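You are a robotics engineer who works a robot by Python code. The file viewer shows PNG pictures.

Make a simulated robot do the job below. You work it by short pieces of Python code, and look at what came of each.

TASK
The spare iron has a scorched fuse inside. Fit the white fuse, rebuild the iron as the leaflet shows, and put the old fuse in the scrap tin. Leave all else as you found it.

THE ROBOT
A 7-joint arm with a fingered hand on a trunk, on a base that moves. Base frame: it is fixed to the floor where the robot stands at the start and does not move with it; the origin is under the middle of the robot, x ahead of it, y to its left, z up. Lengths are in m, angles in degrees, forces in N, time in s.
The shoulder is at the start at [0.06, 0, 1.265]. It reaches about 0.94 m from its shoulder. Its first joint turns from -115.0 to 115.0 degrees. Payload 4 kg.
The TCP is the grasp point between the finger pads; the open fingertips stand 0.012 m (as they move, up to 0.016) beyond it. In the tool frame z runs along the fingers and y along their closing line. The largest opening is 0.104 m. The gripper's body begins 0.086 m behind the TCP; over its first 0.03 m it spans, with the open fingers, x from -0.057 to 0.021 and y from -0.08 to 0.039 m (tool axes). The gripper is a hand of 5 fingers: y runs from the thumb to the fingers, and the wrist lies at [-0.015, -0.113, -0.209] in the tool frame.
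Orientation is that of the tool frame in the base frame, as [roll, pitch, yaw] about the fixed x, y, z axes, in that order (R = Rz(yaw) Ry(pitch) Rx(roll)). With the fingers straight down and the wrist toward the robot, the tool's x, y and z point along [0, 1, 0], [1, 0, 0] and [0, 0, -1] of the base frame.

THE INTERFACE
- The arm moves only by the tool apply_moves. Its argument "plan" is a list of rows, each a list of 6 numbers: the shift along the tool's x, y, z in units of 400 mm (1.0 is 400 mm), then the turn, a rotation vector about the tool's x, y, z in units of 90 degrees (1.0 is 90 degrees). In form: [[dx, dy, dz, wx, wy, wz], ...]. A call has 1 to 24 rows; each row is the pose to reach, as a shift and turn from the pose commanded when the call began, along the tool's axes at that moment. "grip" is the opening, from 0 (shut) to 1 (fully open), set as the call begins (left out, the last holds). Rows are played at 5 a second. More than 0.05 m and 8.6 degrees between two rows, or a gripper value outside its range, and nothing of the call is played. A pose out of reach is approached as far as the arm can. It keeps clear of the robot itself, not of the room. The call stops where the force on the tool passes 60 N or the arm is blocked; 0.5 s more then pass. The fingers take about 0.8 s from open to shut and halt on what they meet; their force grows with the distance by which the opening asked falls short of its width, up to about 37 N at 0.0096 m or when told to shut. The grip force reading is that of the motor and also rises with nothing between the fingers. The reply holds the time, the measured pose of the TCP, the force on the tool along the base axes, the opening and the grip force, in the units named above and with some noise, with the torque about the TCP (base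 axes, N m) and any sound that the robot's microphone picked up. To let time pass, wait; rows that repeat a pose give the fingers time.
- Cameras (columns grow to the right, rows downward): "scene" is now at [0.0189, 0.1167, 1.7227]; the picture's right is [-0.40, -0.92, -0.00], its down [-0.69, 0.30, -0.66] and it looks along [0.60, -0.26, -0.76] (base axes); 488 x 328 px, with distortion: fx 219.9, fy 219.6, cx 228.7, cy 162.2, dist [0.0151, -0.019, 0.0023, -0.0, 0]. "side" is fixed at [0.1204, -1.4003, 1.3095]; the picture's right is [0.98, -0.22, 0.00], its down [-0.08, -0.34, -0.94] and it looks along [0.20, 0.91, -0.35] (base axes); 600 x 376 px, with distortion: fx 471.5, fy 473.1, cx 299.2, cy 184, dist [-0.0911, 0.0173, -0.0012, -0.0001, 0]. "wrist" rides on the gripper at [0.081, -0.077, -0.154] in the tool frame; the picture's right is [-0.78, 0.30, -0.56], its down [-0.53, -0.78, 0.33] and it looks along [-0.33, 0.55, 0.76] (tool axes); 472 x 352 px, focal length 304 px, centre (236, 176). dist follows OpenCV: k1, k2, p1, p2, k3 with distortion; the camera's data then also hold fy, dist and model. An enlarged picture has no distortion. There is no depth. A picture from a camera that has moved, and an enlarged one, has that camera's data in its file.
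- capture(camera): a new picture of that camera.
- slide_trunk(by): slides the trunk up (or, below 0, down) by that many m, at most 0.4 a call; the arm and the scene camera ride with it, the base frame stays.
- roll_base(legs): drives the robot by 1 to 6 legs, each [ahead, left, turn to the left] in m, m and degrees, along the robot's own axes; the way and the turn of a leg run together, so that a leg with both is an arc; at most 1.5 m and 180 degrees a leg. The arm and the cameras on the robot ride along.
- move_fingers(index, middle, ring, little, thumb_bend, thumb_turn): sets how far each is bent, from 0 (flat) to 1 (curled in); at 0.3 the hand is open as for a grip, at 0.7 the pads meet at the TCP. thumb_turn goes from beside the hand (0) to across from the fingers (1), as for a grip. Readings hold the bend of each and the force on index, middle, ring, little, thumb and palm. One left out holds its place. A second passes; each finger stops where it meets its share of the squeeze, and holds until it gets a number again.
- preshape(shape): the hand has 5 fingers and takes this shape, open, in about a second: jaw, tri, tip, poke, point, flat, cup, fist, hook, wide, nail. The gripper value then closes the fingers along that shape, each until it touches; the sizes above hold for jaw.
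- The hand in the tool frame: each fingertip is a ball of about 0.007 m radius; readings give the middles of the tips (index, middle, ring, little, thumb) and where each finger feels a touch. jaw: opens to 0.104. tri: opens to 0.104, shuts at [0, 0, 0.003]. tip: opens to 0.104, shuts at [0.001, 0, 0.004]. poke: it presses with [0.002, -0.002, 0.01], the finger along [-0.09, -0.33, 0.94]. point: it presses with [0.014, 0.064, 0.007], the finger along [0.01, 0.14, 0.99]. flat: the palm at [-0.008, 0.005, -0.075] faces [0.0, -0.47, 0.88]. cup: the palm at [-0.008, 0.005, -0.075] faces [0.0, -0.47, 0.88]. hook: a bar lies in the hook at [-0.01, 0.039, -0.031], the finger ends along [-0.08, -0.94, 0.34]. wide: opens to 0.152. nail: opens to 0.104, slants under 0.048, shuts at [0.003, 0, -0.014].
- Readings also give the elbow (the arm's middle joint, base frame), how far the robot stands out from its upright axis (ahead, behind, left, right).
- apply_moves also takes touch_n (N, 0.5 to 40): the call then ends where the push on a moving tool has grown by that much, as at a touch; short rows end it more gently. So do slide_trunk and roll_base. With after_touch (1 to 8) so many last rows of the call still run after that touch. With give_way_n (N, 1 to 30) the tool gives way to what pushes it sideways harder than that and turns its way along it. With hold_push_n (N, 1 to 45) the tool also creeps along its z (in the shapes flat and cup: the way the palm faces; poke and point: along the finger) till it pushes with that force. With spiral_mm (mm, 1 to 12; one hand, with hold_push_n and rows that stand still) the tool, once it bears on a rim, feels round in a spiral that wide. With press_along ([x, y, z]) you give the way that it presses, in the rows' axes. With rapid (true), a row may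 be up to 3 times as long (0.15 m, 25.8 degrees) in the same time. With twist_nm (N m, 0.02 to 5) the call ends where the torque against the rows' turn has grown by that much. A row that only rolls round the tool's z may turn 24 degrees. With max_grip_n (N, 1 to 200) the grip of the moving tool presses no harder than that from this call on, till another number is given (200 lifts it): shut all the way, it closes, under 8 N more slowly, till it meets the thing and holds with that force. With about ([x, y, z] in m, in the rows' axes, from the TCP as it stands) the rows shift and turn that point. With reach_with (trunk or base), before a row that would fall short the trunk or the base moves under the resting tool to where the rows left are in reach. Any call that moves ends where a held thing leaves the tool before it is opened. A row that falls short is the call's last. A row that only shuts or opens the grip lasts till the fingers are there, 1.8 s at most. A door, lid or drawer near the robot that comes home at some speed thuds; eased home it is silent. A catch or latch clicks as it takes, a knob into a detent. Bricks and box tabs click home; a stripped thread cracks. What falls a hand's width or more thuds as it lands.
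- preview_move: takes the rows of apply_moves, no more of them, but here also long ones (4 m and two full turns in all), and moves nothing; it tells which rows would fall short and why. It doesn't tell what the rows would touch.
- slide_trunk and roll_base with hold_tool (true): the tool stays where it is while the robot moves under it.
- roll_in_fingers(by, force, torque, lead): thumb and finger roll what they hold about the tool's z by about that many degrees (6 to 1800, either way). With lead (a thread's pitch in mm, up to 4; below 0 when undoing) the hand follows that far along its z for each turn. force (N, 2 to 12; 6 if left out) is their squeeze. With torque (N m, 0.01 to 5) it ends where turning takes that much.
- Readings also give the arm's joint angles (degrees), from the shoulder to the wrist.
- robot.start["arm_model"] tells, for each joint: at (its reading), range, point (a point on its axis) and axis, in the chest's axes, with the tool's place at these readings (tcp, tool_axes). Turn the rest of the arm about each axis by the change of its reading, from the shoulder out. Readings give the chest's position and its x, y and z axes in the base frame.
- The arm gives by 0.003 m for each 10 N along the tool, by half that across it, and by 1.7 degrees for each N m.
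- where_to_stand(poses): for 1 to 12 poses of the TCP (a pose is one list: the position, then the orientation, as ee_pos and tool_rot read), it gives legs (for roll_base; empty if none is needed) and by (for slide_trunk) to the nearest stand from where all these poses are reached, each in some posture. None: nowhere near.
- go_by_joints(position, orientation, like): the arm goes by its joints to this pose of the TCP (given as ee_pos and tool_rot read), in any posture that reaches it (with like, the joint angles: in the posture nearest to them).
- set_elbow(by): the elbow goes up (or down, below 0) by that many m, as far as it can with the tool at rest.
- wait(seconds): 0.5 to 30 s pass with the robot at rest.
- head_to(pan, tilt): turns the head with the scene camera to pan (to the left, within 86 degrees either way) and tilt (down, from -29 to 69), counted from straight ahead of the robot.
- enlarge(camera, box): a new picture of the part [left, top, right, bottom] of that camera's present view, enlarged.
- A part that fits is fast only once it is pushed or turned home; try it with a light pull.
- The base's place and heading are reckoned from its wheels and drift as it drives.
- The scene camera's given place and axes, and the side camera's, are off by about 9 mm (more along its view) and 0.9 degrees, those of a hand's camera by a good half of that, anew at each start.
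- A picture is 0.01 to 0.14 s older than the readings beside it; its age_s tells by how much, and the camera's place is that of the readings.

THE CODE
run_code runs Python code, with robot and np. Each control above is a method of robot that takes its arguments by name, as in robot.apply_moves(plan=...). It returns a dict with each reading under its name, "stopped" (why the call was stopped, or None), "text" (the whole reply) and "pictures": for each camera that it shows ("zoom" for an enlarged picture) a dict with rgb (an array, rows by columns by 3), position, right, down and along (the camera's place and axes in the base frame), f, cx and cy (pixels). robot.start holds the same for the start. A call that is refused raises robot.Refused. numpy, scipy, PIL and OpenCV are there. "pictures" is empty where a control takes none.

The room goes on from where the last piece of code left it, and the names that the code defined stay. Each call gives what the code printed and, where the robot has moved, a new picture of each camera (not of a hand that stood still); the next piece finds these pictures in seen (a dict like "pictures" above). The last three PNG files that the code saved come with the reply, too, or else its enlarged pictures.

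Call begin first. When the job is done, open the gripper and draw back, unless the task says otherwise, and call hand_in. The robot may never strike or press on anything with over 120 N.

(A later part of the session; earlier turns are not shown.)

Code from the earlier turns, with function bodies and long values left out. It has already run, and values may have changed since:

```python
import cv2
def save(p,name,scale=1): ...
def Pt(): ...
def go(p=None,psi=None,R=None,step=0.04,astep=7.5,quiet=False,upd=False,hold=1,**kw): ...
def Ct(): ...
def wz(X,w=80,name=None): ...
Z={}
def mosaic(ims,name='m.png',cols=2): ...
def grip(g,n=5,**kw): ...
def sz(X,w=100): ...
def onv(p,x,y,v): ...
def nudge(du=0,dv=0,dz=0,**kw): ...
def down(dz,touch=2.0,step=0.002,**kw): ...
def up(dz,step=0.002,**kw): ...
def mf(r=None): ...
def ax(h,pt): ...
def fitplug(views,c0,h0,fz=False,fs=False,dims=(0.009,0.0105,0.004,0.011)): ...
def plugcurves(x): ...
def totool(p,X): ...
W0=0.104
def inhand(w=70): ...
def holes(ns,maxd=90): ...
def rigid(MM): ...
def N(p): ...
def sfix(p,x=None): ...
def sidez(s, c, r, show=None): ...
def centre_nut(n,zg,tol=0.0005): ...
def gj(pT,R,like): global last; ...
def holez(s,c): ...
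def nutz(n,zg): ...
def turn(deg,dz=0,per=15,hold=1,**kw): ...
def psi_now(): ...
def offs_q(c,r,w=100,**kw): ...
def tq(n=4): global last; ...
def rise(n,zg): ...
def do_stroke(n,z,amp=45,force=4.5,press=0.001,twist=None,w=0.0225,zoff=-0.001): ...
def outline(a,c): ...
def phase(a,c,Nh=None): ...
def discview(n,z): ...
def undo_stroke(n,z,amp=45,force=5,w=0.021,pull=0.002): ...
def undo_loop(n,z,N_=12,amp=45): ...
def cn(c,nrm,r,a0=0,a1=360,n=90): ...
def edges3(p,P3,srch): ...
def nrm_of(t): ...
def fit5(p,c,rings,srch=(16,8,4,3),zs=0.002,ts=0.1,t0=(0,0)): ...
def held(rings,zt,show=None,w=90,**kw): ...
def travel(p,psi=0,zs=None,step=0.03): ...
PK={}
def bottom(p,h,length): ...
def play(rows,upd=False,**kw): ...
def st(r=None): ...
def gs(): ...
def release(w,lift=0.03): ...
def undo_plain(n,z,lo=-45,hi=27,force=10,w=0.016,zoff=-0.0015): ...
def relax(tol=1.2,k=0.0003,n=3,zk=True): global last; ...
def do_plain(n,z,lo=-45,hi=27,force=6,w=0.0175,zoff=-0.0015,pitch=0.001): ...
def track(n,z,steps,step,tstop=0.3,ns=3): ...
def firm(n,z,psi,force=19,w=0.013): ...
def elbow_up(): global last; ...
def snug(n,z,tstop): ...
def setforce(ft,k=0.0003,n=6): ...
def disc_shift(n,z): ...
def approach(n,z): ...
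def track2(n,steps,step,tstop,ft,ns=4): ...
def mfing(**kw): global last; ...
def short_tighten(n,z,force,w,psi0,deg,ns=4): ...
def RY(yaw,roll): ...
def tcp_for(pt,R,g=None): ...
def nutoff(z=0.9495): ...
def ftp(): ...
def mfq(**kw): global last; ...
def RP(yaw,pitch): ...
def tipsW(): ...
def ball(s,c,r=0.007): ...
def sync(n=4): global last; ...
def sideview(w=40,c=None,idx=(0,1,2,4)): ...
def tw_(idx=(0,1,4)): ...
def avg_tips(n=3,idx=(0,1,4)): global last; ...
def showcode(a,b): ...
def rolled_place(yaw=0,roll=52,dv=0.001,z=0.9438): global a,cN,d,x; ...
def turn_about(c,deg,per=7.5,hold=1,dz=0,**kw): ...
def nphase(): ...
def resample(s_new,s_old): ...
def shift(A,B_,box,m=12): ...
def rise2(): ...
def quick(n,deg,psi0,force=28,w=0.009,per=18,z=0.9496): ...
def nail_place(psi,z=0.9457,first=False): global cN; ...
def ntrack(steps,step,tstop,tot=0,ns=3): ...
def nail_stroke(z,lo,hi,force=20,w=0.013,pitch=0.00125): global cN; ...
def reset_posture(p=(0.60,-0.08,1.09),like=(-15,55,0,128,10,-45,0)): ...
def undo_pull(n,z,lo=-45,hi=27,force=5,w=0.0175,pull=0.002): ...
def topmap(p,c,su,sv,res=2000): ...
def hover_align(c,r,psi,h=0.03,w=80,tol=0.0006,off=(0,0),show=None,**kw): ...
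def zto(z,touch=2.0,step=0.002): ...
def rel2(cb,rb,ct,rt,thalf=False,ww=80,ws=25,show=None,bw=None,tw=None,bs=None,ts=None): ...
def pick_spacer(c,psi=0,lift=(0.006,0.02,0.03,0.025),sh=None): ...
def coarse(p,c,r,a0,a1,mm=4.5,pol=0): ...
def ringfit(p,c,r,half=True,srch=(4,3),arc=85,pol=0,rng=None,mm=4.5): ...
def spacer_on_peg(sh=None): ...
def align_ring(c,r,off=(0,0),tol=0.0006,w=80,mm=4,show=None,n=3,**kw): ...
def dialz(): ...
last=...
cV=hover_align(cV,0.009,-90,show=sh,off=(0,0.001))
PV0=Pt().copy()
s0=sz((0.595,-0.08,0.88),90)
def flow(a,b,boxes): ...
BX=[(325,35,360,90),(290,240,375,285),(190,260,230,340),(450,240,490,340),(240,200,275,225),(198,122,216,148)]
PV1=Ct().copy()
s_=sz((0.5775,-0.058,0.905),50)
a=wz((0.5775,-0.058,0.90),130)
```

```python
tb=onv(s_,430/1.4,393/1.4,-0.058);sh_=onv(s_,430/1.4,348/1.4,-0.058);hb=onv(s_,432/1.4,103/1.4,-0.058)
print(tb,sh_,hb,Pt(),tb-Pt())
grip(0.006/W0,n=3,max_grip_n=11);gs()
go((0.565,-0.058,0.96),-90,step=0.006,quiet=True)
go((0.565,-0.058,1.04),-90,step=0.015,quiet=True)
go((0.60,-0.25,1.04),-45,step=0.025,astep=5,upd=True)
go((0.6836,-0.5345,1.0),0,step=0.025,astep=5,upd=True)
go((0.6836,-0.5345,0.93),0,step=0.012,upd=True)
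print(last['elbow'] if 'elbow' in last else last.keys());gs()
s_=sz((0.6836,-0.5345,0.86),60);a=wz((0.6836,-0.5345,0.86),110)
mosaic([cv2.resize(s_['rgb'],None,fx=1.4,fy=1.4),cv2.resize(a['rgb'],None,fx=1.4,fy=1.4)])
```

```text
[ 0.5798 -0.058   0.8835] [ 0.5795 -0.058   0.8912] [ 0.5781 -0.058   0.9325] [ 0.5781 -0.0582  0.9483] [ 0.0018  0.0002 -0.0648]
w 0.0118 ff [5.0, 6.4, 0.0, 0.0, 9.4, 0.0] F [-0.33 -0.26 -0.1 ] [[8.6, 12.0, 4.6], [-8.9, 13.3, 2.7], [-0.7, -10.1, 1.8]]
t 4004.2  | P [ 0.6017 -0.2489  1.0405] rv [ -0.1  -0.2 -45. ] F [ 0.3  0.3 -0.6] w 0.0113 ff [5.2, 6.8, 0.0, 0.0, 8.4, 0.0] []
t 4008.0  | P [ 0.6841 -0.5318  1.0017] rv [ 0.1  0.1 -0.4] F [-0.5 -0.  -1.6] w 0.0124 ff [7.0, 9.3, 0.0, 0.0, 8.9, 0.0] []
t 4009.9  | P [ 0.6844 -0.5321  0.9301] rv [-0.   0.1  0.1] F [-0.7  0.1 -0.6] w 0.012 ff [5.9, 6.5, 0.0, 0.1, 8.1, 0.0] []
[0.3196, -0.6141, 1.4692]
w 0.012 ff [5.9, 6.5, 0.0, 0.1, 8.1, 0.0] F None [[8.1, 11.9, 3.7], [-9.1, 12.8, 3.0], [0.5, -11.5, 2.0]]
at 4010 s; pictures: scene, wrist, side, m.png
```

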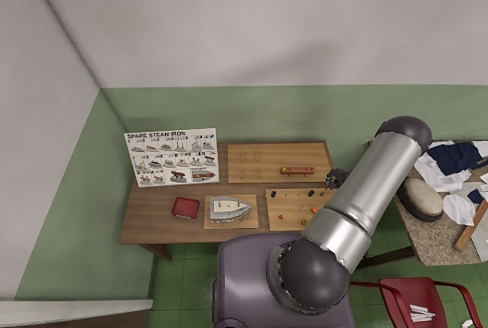

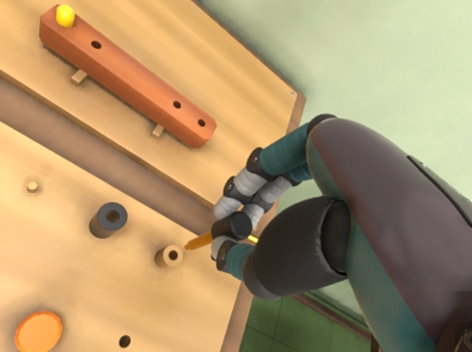

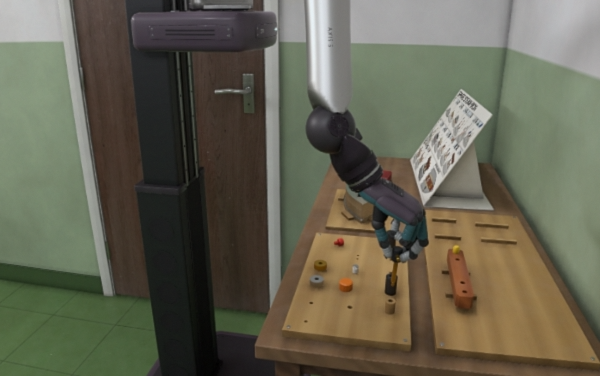

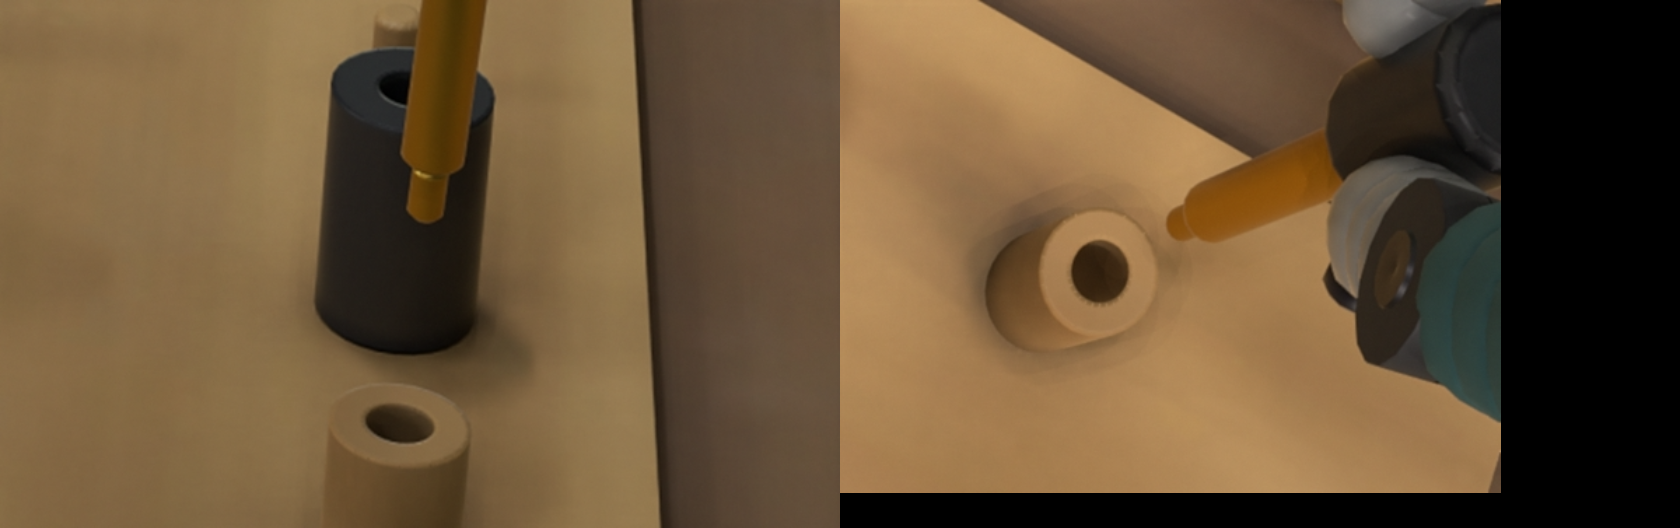

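```python
sock=np.array([0.6836,-0.5345,0.8354])
go((0.6836,-0.5340,0.911),0,step=0.006,upd=True,hold=2)
sh=[]
d=rel2(Pt()+[0,0,-0.057],0.004,sock,0.00465,thalf=False,show=sh,ws=35,ww=70,bw=dict(mm=3),bs=dict(mm=3),tw=dict(mm=3),ts=dict(mm=3))
mosaic(sh)
```

```text
t 4011.3  | P [ 0.6848 -0.5315  0.9104] rv [0.1 0.2 0.2] F [-0.2  0.7 -0.6] w 0.012 ff [5.9, 6.5, 0.0, 0.0, 8.2, 0.0] []
rel2 mm [-1.51 -2.4 ] raw wrist/side [array([-1.7, -2.2]), array([-1.6, -5.1])]
at 4011 s; pictures: scene, wrist, side, m.png
```

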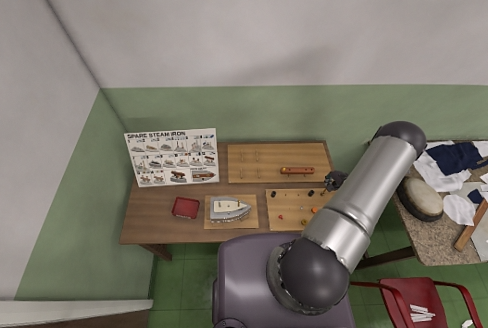

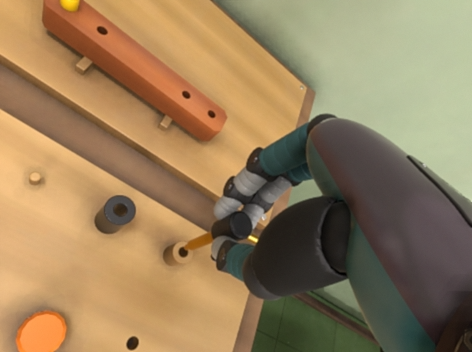

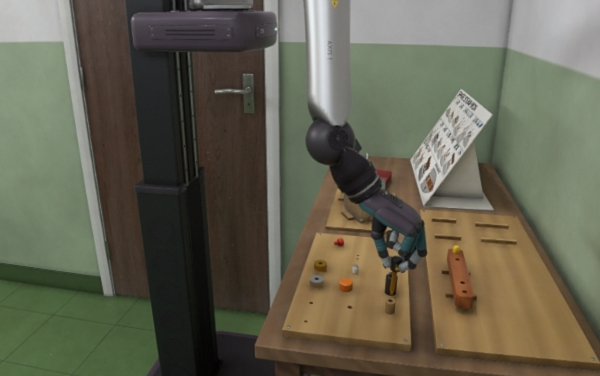

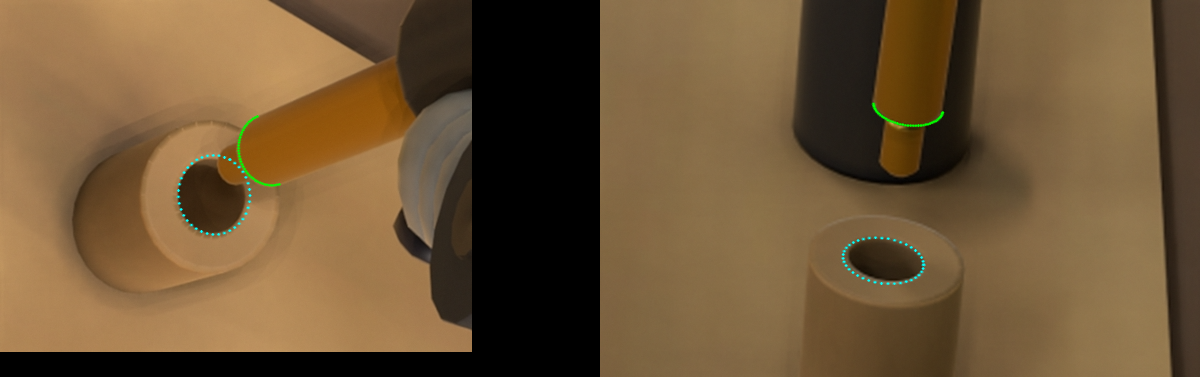

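```python
nudge(d[0],d[1],0,hold=2)
sh=[]
d=rel2(Pt()+[0,0,-0.057],0.004,sock,0.00465,thalf=False,show=sh,ws=35,ww=70,bw=dict(mm=3),bs=dict(mm=3),tw=dict(mm=3),ts=dict(mm=3))
if np.linalg.norm(d)<0.0015:
    nudge(d[0]*0.8,d[1]*0.8,-0.008,hold=2)
    r=down(0.016,touch=2.0,step=0.001)
    if not r['stopped']: r=down(0.016,touch=2.0,step=0.001)
sh.append(sz((0.6836,-0.5345,0.85),70)['rgb']);sh.append(wz((0.6836,-0.5345,0.85),110)['rgb'])
mosaic(sh)
```

```text
rel2 mm [-0.38 -0.02] raw wrist/side [array([-0.6,  0.2]), array([-0.4, -0.7])]
t 4015.9 stopped in row 14: the force on th | P [ 0.6831 -0.5357  0.8925] rv [0.1 0.2 0.2] F [ 0.3  0.5 -1.8] w 0.012 ff [5.9, 6.7, 0.0, 0.0, 8.3, 0.1] []
at 4016 s; pictures: scene, wrist, side, m.png
```

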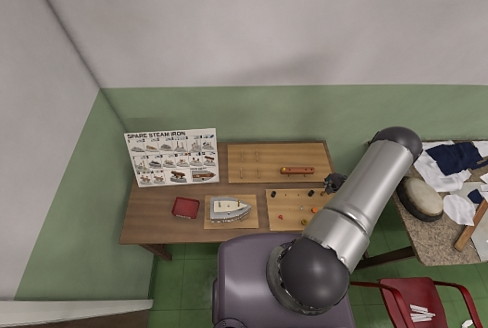

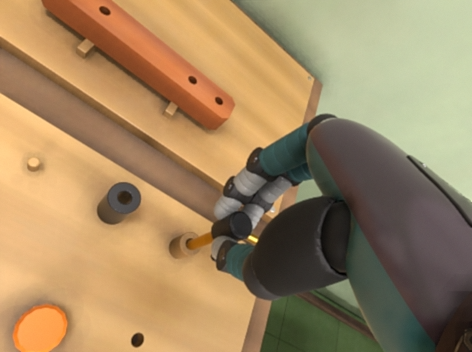

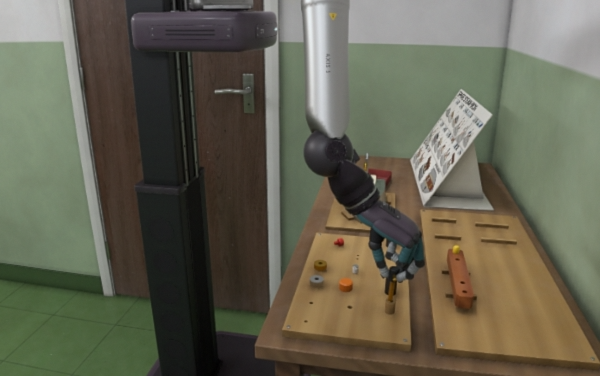

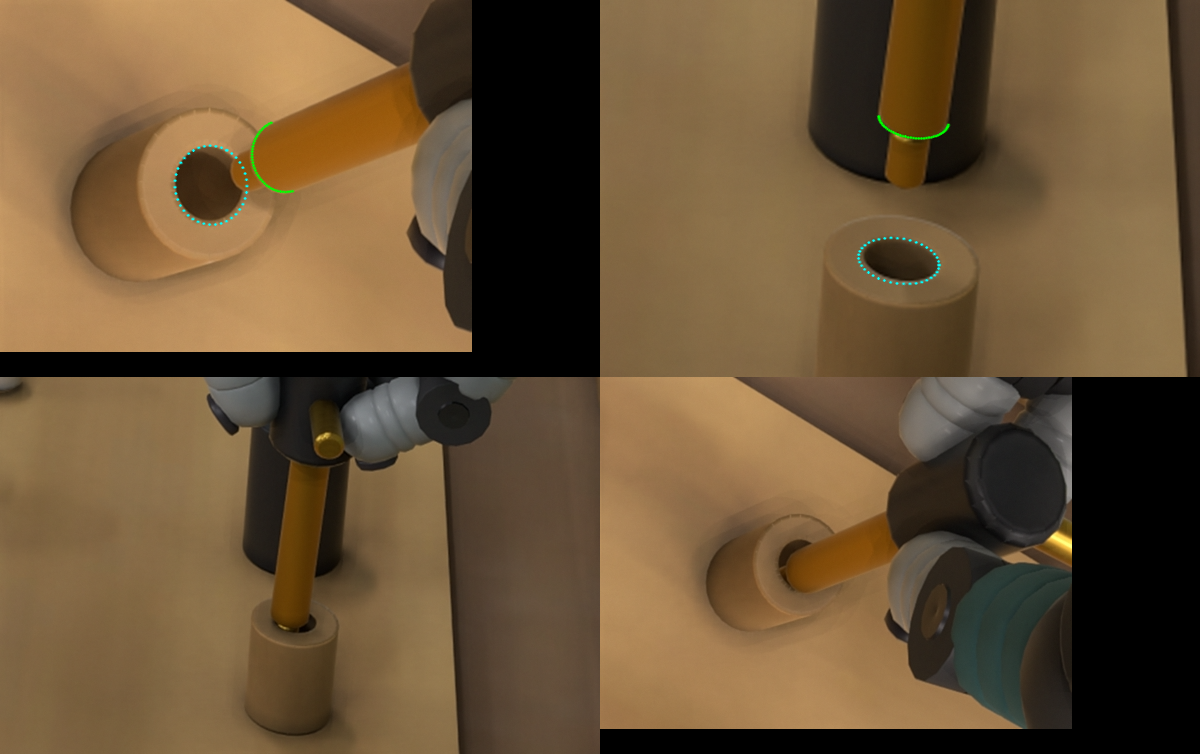

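```python
nudge(0.0010,0.0002,0.0015,hold=2)
r=down(0.012,touch=2.0,step=0.001)
if not r['stopped']: r=down(0.012,touch=2.0,step=0.001)
sh=[sz((0.6836,-0.5345,0.85),70)['rgb'],wz((0.6836,-0.5345,0.85),110)['rgb']]
mosaic(sh)
```

```text
t 4018.4 stopped in row 6: the force on the | P [ 0.6838 -0.5343  0.893 ] rv [0.1 0.2 0.2] F [ 0.2  0.6 -0.3] w 0.012 ff [5.8, 6.7, 0.0, 0.0, 8.3, 0.0] []
at 4018 s; pictures: scene, wrist, side, m.png
```

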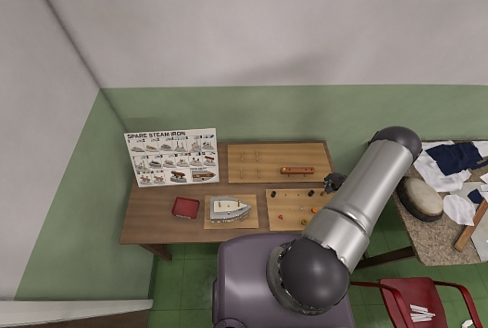

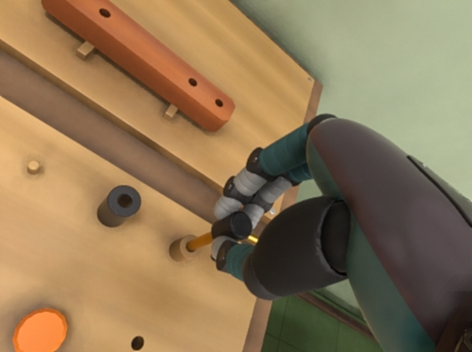

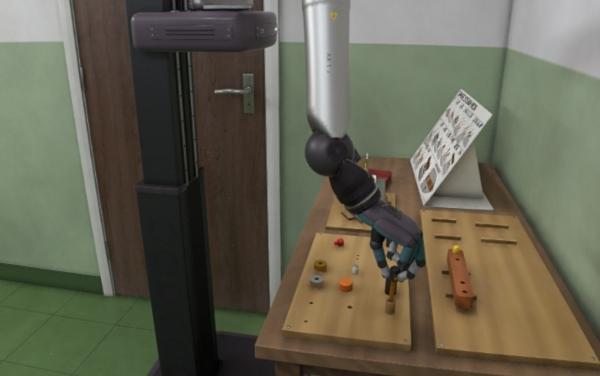

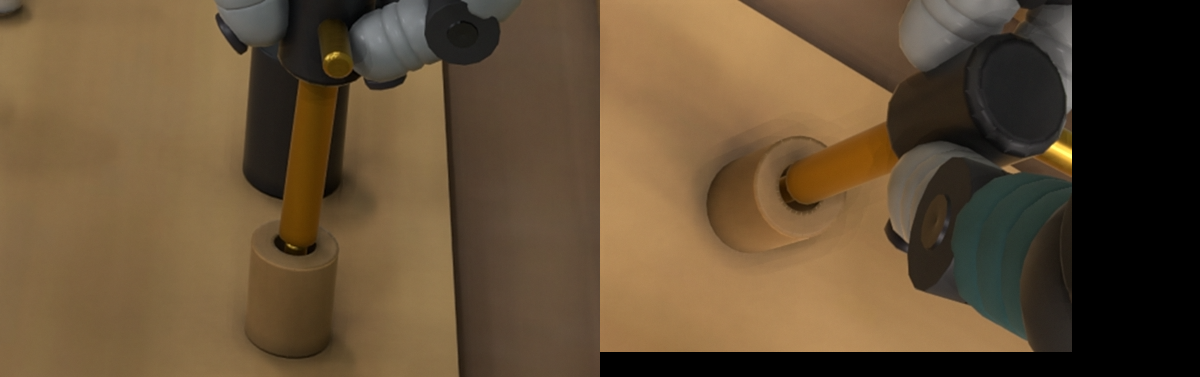

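```python
nudge(-0.0004,-0.0006,0.001,hold=2)
r=down(0.012,touch=2.0,step=0.001)
if not r['stopped']: r=down(0.012,touch=2.0,step=0.001)
sh=[sz((0.6836,-0.5345,0.84),35)['rgb'],wz((0.6836,-0.5345,0.84),60)['rgb']]
mosaic(sh)
```

```text
t 4020.9 stopped in row 6: the force on the | P [ 0.6825 -0.5352  0.8924] rv [0.1 0.2 0.2] F [-0.5 -0.2  0.1] w 0.012 ff [5.8, 6.6, 0.0, 0.0, 8.3, 0.1] []
at 4021 s; pictures: scene, wrist, side, m.png
```

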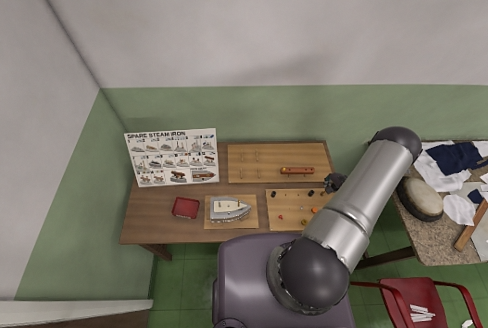

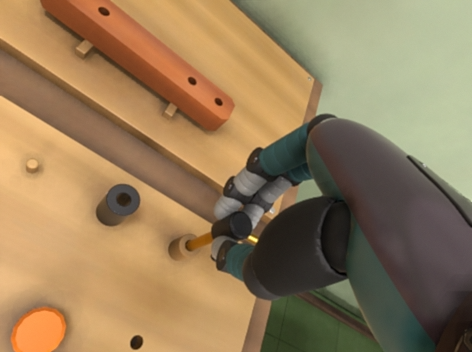

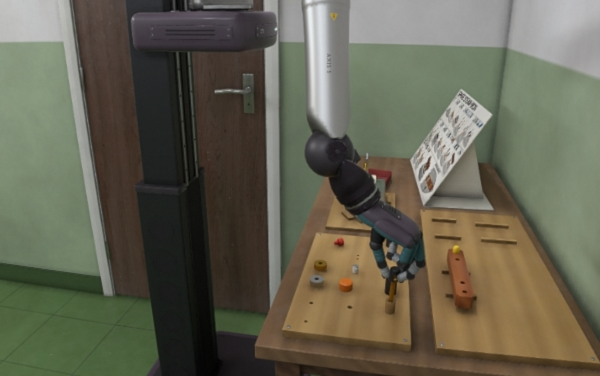

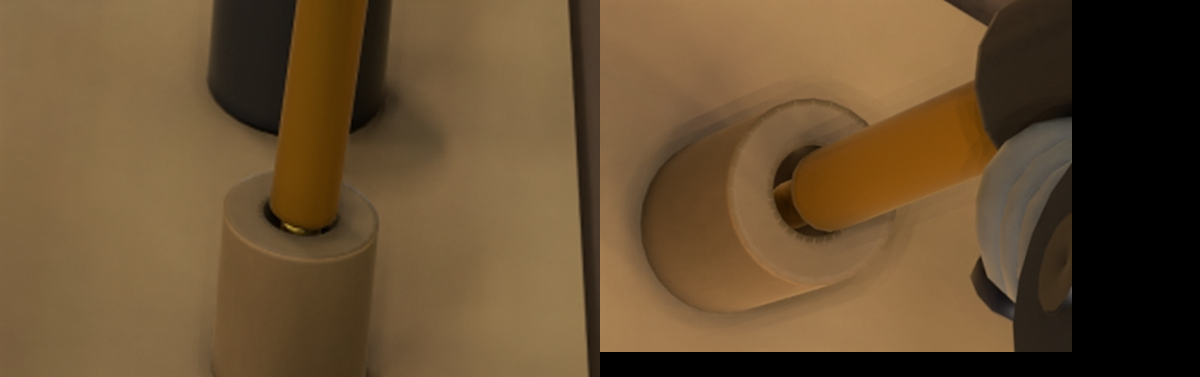

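```python
sh=[]
d=rel2(Pt()+[0,0,-0.0565],0.004,sock,0.0089,thalf=True,show=sh,ws=20,ww=50,bw=dict(mm=2),bs=dict(mm=2),tw=dict(mm=2),ts=dict(mm=2))
print(Ct(),Pt())
nudge(0,0,-0.0015,hold=3);print(mf(),Pt(),tq())
d=rel2(Pt()+[0,0,-0.0565],0.004,sock,0.0089,thalf=True,show=sh,ws=20,ww=50,bw=dict(mm=2),bs=dict(mm=2),tw=dict(mm=2),ts=dict(mm=2))
mosaic(sh)
```

```text
rel2 mm [0.03 0.37] raw wrist/side [array([-0.9,  1.3]), array([0. , 0.4])]
[ 0.6825 -0.5352  0.8924] [ 0.6825 -0.5352  0.8924]
[-0.25 -0.06 -0.25] [ 0.6817 -0.5355  0.8927] [-0.013 -0.022 -0.005]
rel2 mm [ 0.38 -0.48] raw wrist/side [array([ 0.3, -0.4]), array([ 0.4, -0.6])]
at 4023 s; pictures: scene, wrist, side, m.png
```

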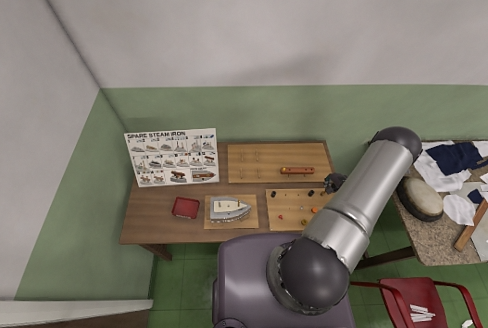

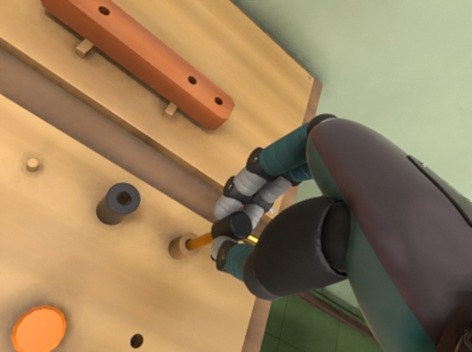

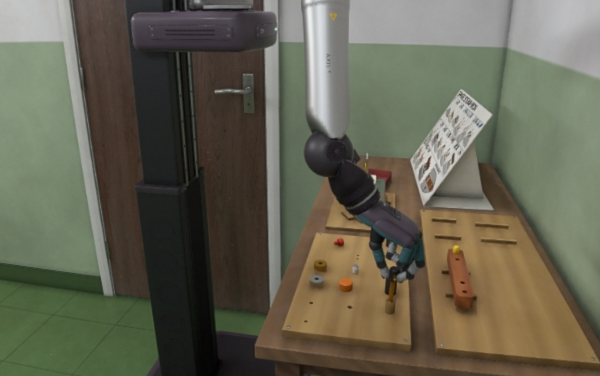

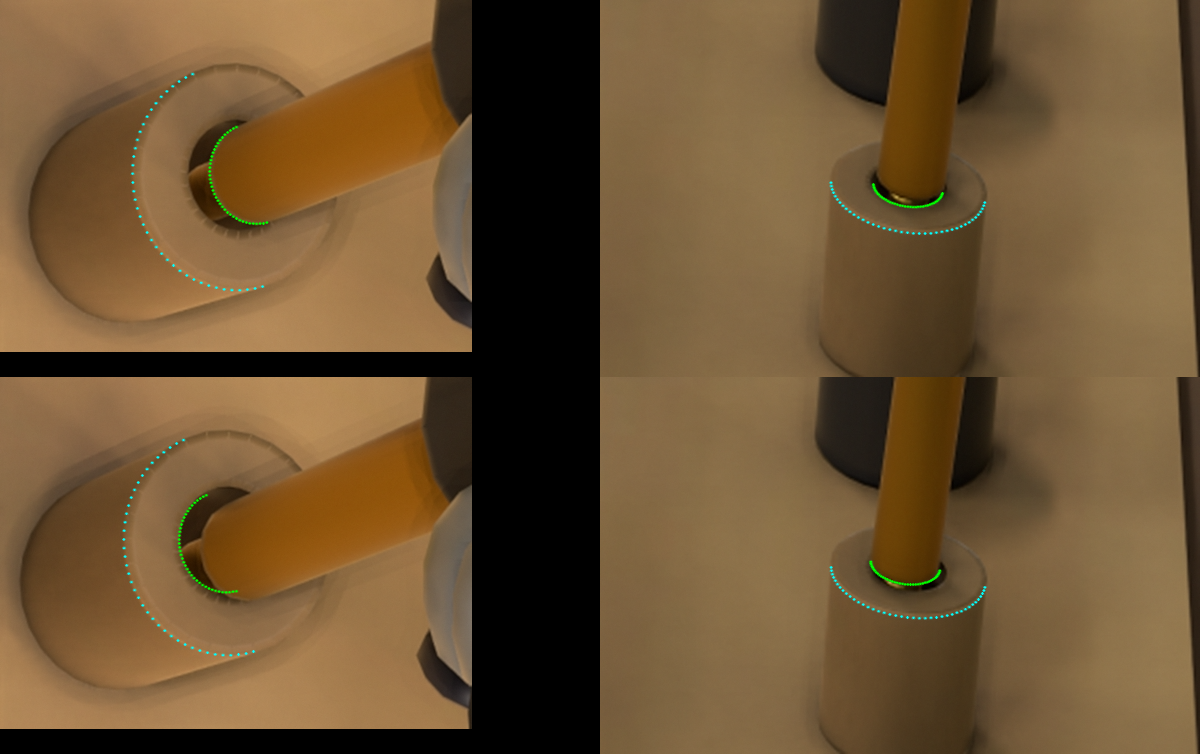

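```python
nudge(0.0005,0.0011,0.0,hold=2)
r=down(0.012,touch=2.5,step=0.001)
if not r['stopped']: r=down(0.012,touch=2.5,step=0.001)
sh=[sz((0.6836,-0.5345,0.84),35)['rgb'],wz((0.6836,-0.5345,0.84),60)['rgb']]
mosaic(sh)
```

```text
t 4026.9  | P [ 0.683  -0.5353  0.8807] rv [-0.   0.2  0.2] F [ 0.4 -0.   0.2] w 0.014 ff [6.0, 5.9, 0.0, 0.0, 8.5, 0.0] []
t 4029.9  | P [ 0.6834 -0.5362  0.8696] rv [-0.   0.2  0.2] F [0.2 0.3 1. ] w 0.0147 ff [6.1, 5.5, 0.1, 0.0, 9.0, 0.0] []
at 4030 s; pictures: scene, wrist, side, m.png
```

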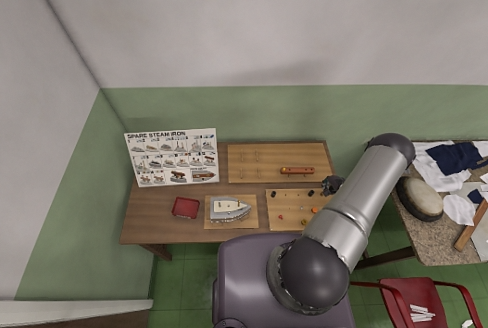

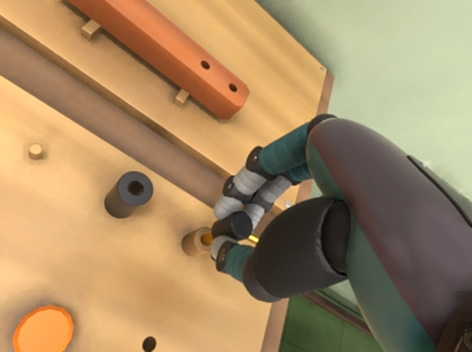

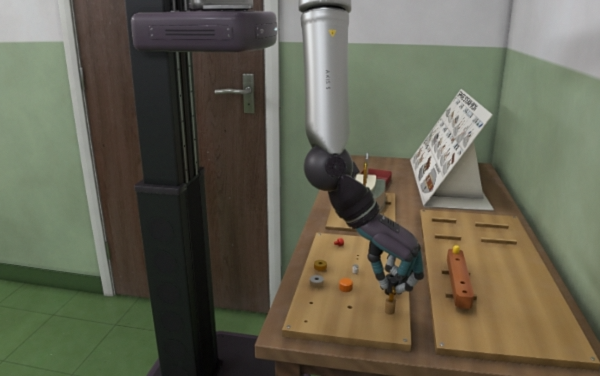

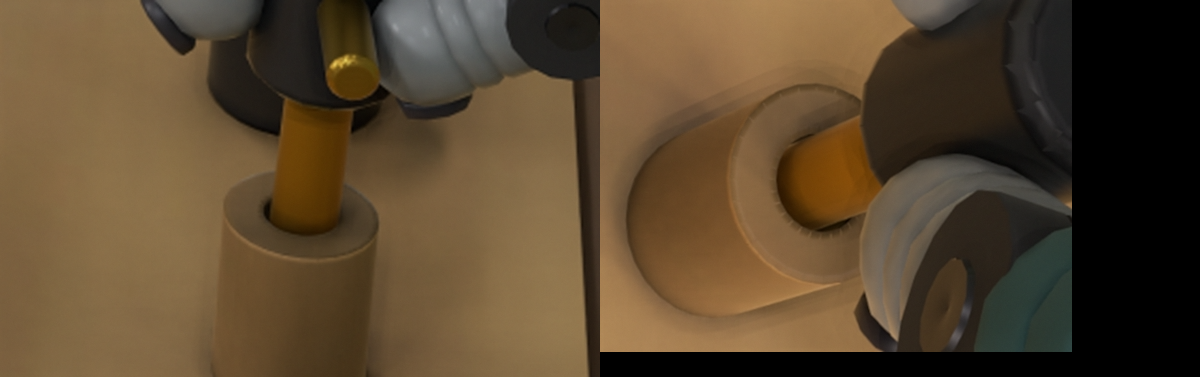

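```python
r=down(0.012,touch=2.0,step=0.001)
gs()
if r['stopped']:
    PK['valve']=Pt().copy()
    release(0.03,0.05)
sh=[sz((0.6836,-0.5345,0.85),60)['rgb'],wz((0.6836,-0.5345,0.86),90)['rgb']]
mosaic(sh)
```

```text
t 4032.2 stopped in row 9: the force on the | P [ 0.6841 -0.5344  0.8642] rv [0.1 0.2 0.2] F [-1.1  0.6 -1.1] w 0.015 ff [6.3, 5.4, 0.0, 0.0, 8.7, 0.0] []
w 0.015 ff [6.3, 5.4, 0.0, 0.0, 8.7, 0.0] F None [[8.0, 12.2, 2.9], [-9.1, 12.8, 3.0], [0.3, -12.2, 2.2]]
at 4038 s; pictures: scene, wrist, side, m.png
```

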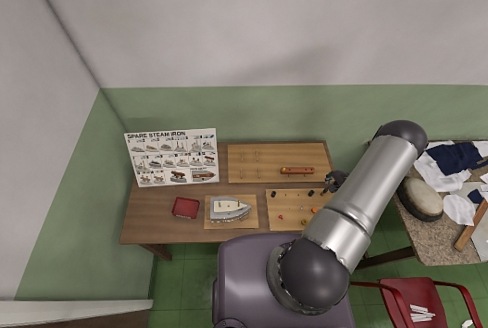

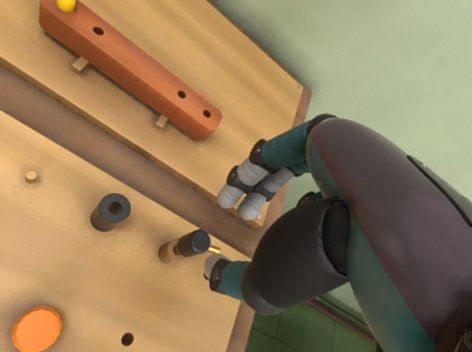

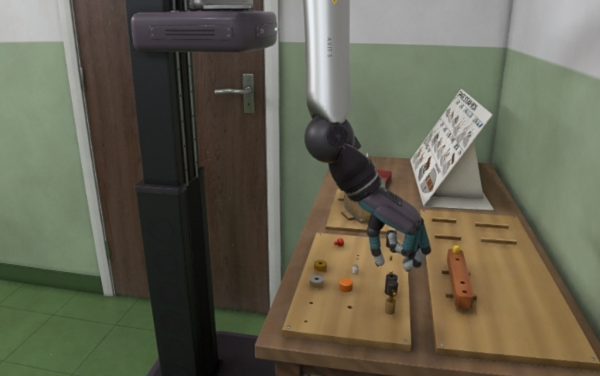

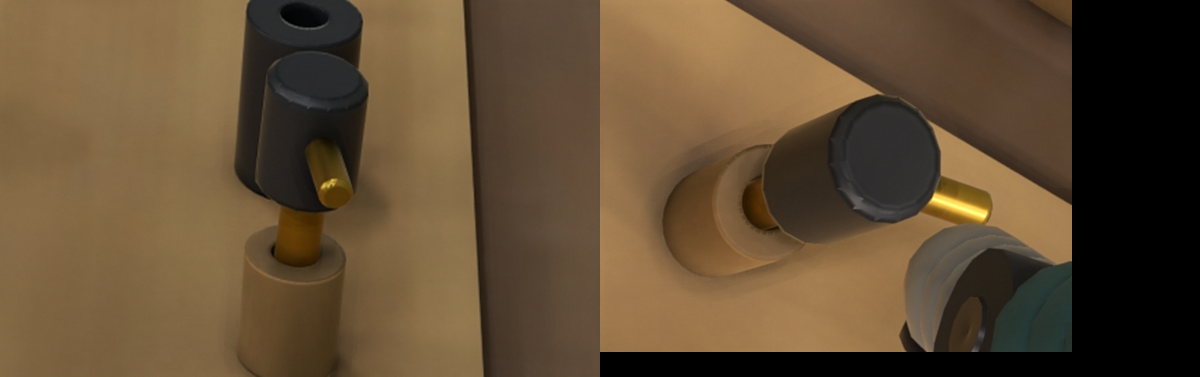

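```python
go((0.6836,-0.5345,1.0),0,step=0.02,quiet=True)
grip(0.075/W0,n=3,max_grip_n=6)
travel((0.611,-0.045,1.0),0)
st();print(last['elbow'])
a=wz((0.611,-0.06,0.876),260);Z['plate_home']=a
s_=sz((0.611,-0.06,0.876),90);Z['plate_home_side']=s_
m=topmap(a,(0.611,-0.065,0.876),0.13,0.22,res=4500)
save(m,'a.png');mosaic([a['rgb'],s_['rgb']])
```

```text
t 4047.0  | P [ 0.6104 -0.047   1.0017] rv [-0.1 -0.3 -0.2] F [ 0.1  0.  -0.3] w 0.0742 ff [0.0, 0.0, 0.0, 0.1, 0.0, 0.1] []
[0.5085, -0.3153, 1.5463]
at 4047 s; pictures: scene, wrist, side, a.png, m.png
```

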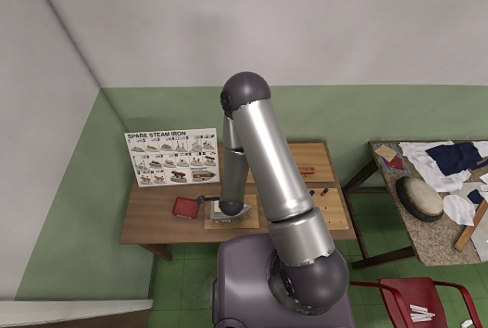

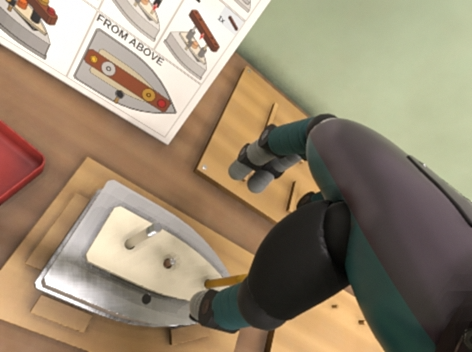

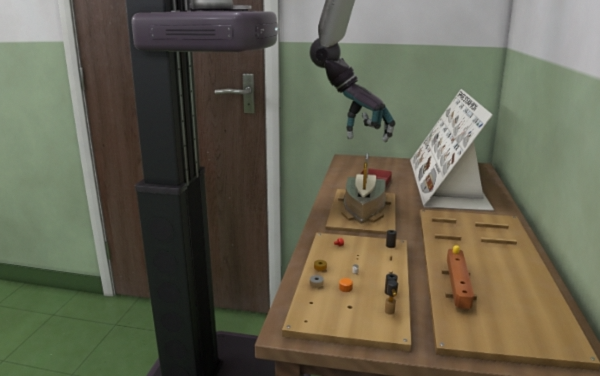

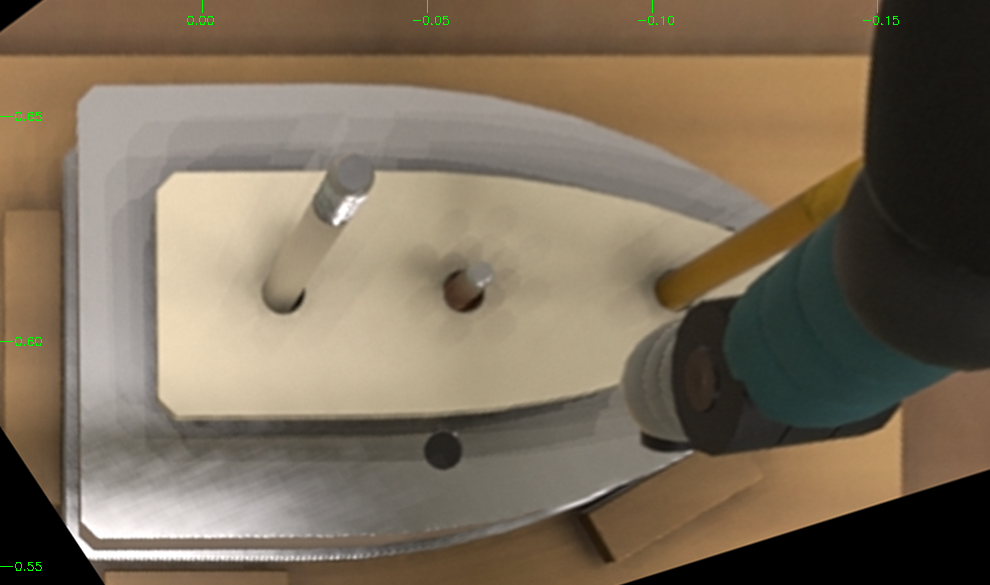

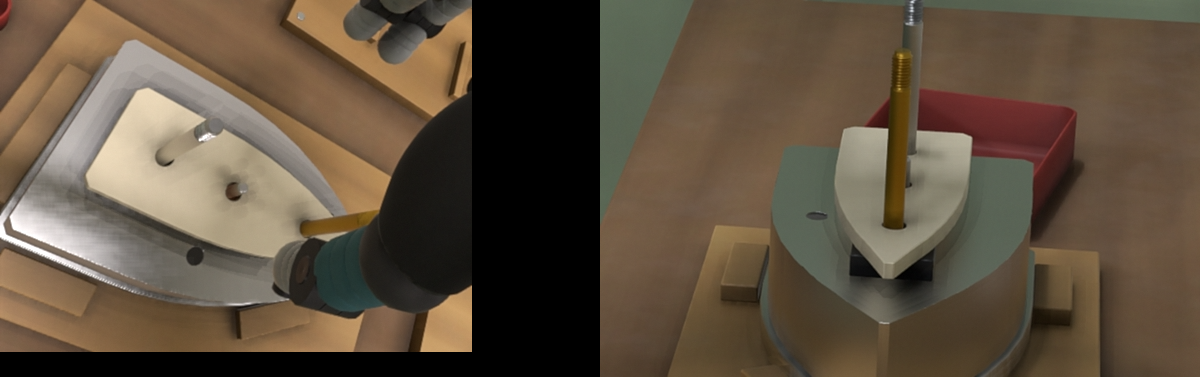

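```python
grip(0.066/W0,n=4,max_grip_n=6)
print((np.array(last['fingertips'])*1000).round(1))
go((0.6107,-0.041,0.96),0,upd=True,step=0.012)
zto(0.925,step=0.003)
s1=sz((0.611,-0.06,0.94),110)
zto(0.895,step=0.003)
s_=sz((0.611,-0.06,0.92),110);a=wz((0.611,-0.06,0.89),260)
mosaic([s1['rgb'],s_['rgb'],a['rgb']])
```

```text
[[  7.9  40.7   4.4]
 [ -7.7  39.9   4.4]
 [-25.3  -7.1 -55.9]
 [-35.9  -8.  -62.1]
 [  0.6 -41.    3.2]]
t 4049.5  | P [ 0.6119 -0.0416  0.9602] rv [-0.1 -0.1  0.3] F [-0.2  0.1  0.2] w 0.0661 ff [0.0, 0.1, 0.0, 0.1, 0.1, 0.0] []
t 4052.5  | P [ 0.6108 -0.0414  0.9249] rv [ 0.  -0.2  0.3] F [-0.1  0.1 -0.4] w 0.0661 ff [0.1, 0.0, 0.0, 0.1, 0.1, 0.0] []
t 4055.1  | P [ 0.6102 -0.0425  0.8944] rv [-0.1 -0.2  0.3] F [-0.5  0.3 -0.1] w 0.0661 ff [0.0, 0.0, 0.0, 0.1, 0.0, 0.1] []
at 4055 s; pictures: scene, wrist, side, m.png
```

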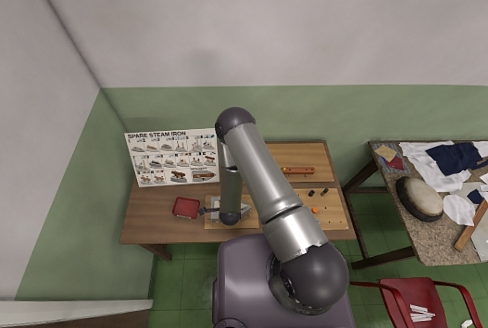

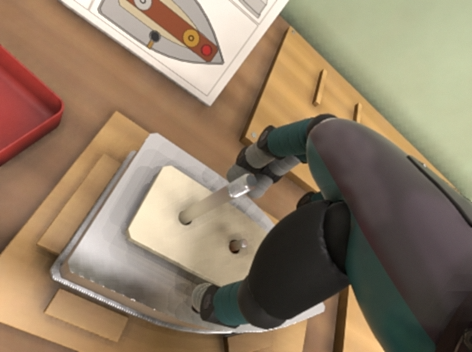

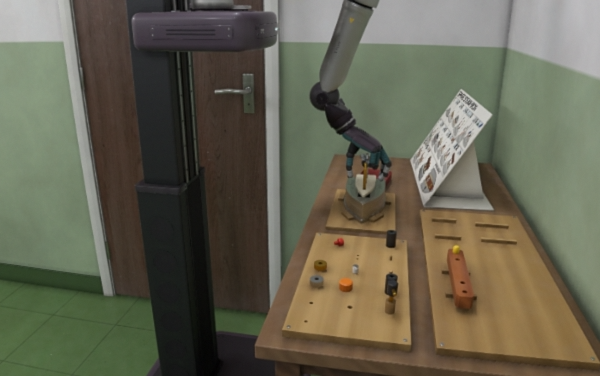

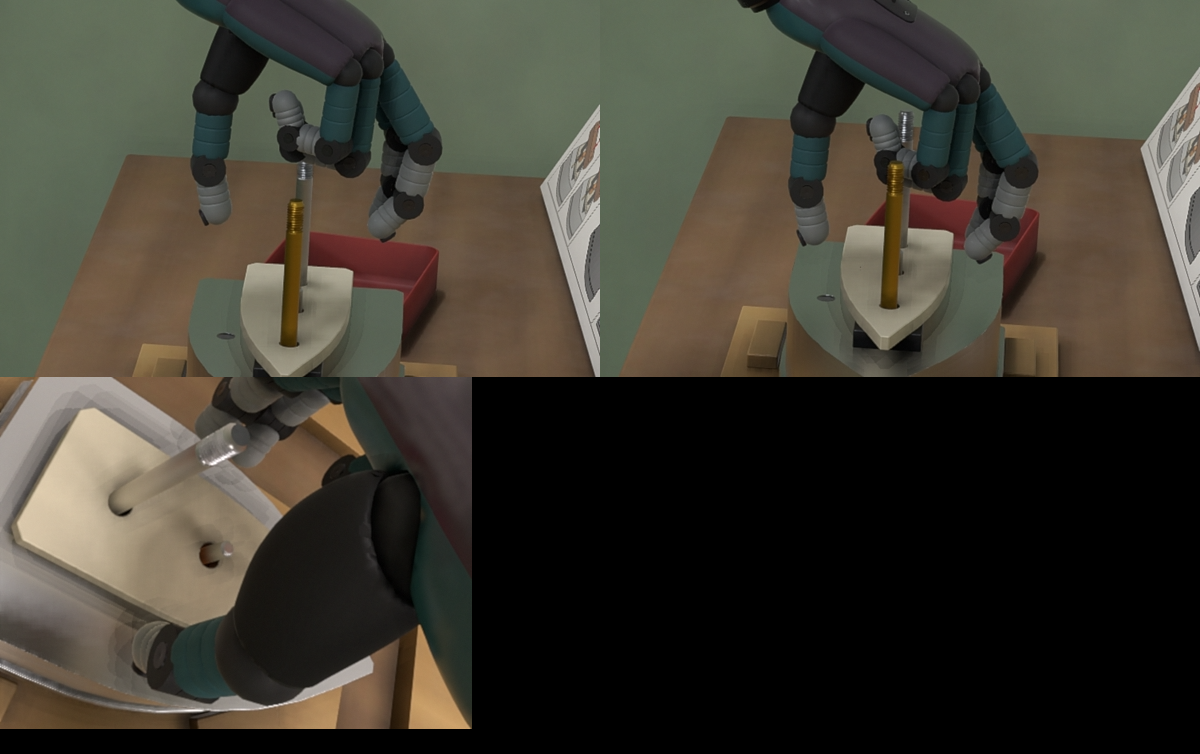

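```python
zto(0.8775,step=0.002)
grip(0.057/W0,n=4,max_grip_n=5);gs()
grip(0.050/W0,n=5);gs()
s_=sz((0.611,-0.06,0.885),55);a=wz((0.611,-0.05,0.876),200)
mosaic([s_['rgb'],a['rgb']])
```

```text
t 4057.5  | P [ 0.6113 -0.042   0.8768] rv [-0.1 -0.2  0.3] F [0.2 0.2 0.5] w 0.0661 ff [0.1, 0.0, 0.0, 0.0, 0.1, 0.0] []
w 0.0567 ff [0.0, 0.1, 0.0, 0.1, 0.0, 0.1] F [-0.04  0.14  0.04] [[9.7, 35.6, 3.8], [-7.3, 36.6, 4.2], [0.7, -36.3, 2.8]]
w 0.0508 ff [1.4, 0.7, 0.1, 0.1, 2.1, 0.1] F [ 0.04 -0.07  0.21] [[9.4, 32.7, 4.3], [-9.0, 33.2, 3.8], [0.0, -33.0, 3.7]]
at 4061 s; pictures: scene, wrist, side, m.png
```

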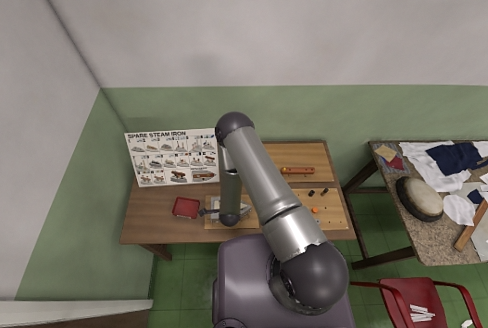

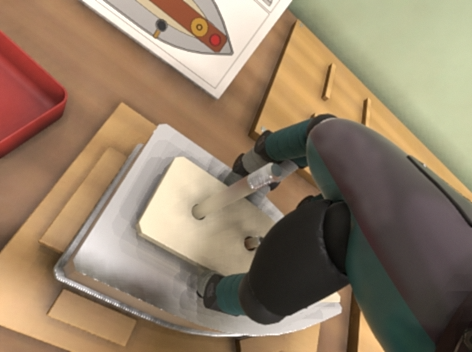

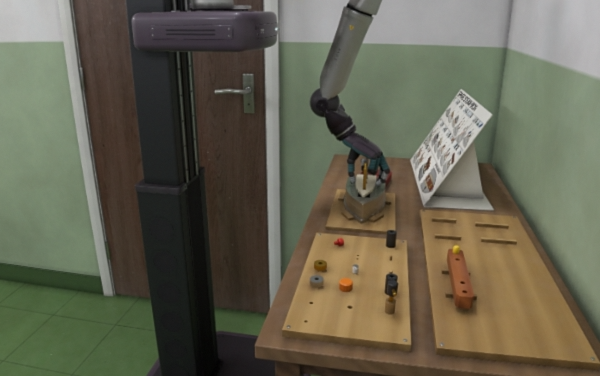

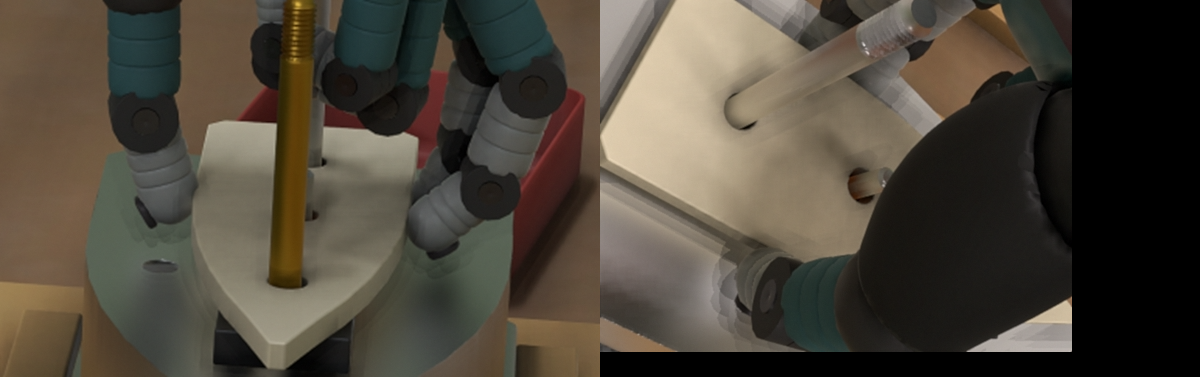

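```python
grip(0.0465/W0,n=5,max_grip_n=7);gs()
PK['plate_home']=Ct().copy();print(Ct(),Pt())
Z['plate_grip']=wz((0.611,-0.05,0.876),200)
r=up(0.004,step=0.001,touch_n=4);print(mf(),Pt())
if not r['stopped']: r=up(0.012,step=0.002,touch_n=4);print(mf(),Pt())
gs()
s_=sz((0.611,-0.06,0.89),70);a=wz((0.611,-0.05,0.892),200)
mosaic([s_['rgb'],a['rgb']])
```

```text
w 0.0493 ff [3.9, 2.6, 0.0, 0.1, 6.6, 0.0] F [-0.07  0.08  0.36] [[9.0, 31.8, 4.1], [-8.2, 32.5, 4.4], [-0.5, -31.7, 2.7]]
[ 0.611  -0.0412  0.8778] [ 0.6113 -0.0419  0.8766]
[ 0.03  0.16 -0.4 ] [ 0.6105 -0.0416  0.8813]
[-0.18  0.4  -0.67] [ 0.6129 -0.0416  0.8949]
w 0.0491 ff [3.6, 2.8, 0.1, 0.0, 6.5, 0.1] F [-0.18  0.4  -0.67] [[9.0, 31.8, 4.1], [-8.2, 32.5, 4.4], [-0.4, -32.7, 2.3]]
at 4066 s; pictures: scene, wrist, side, m.png
```

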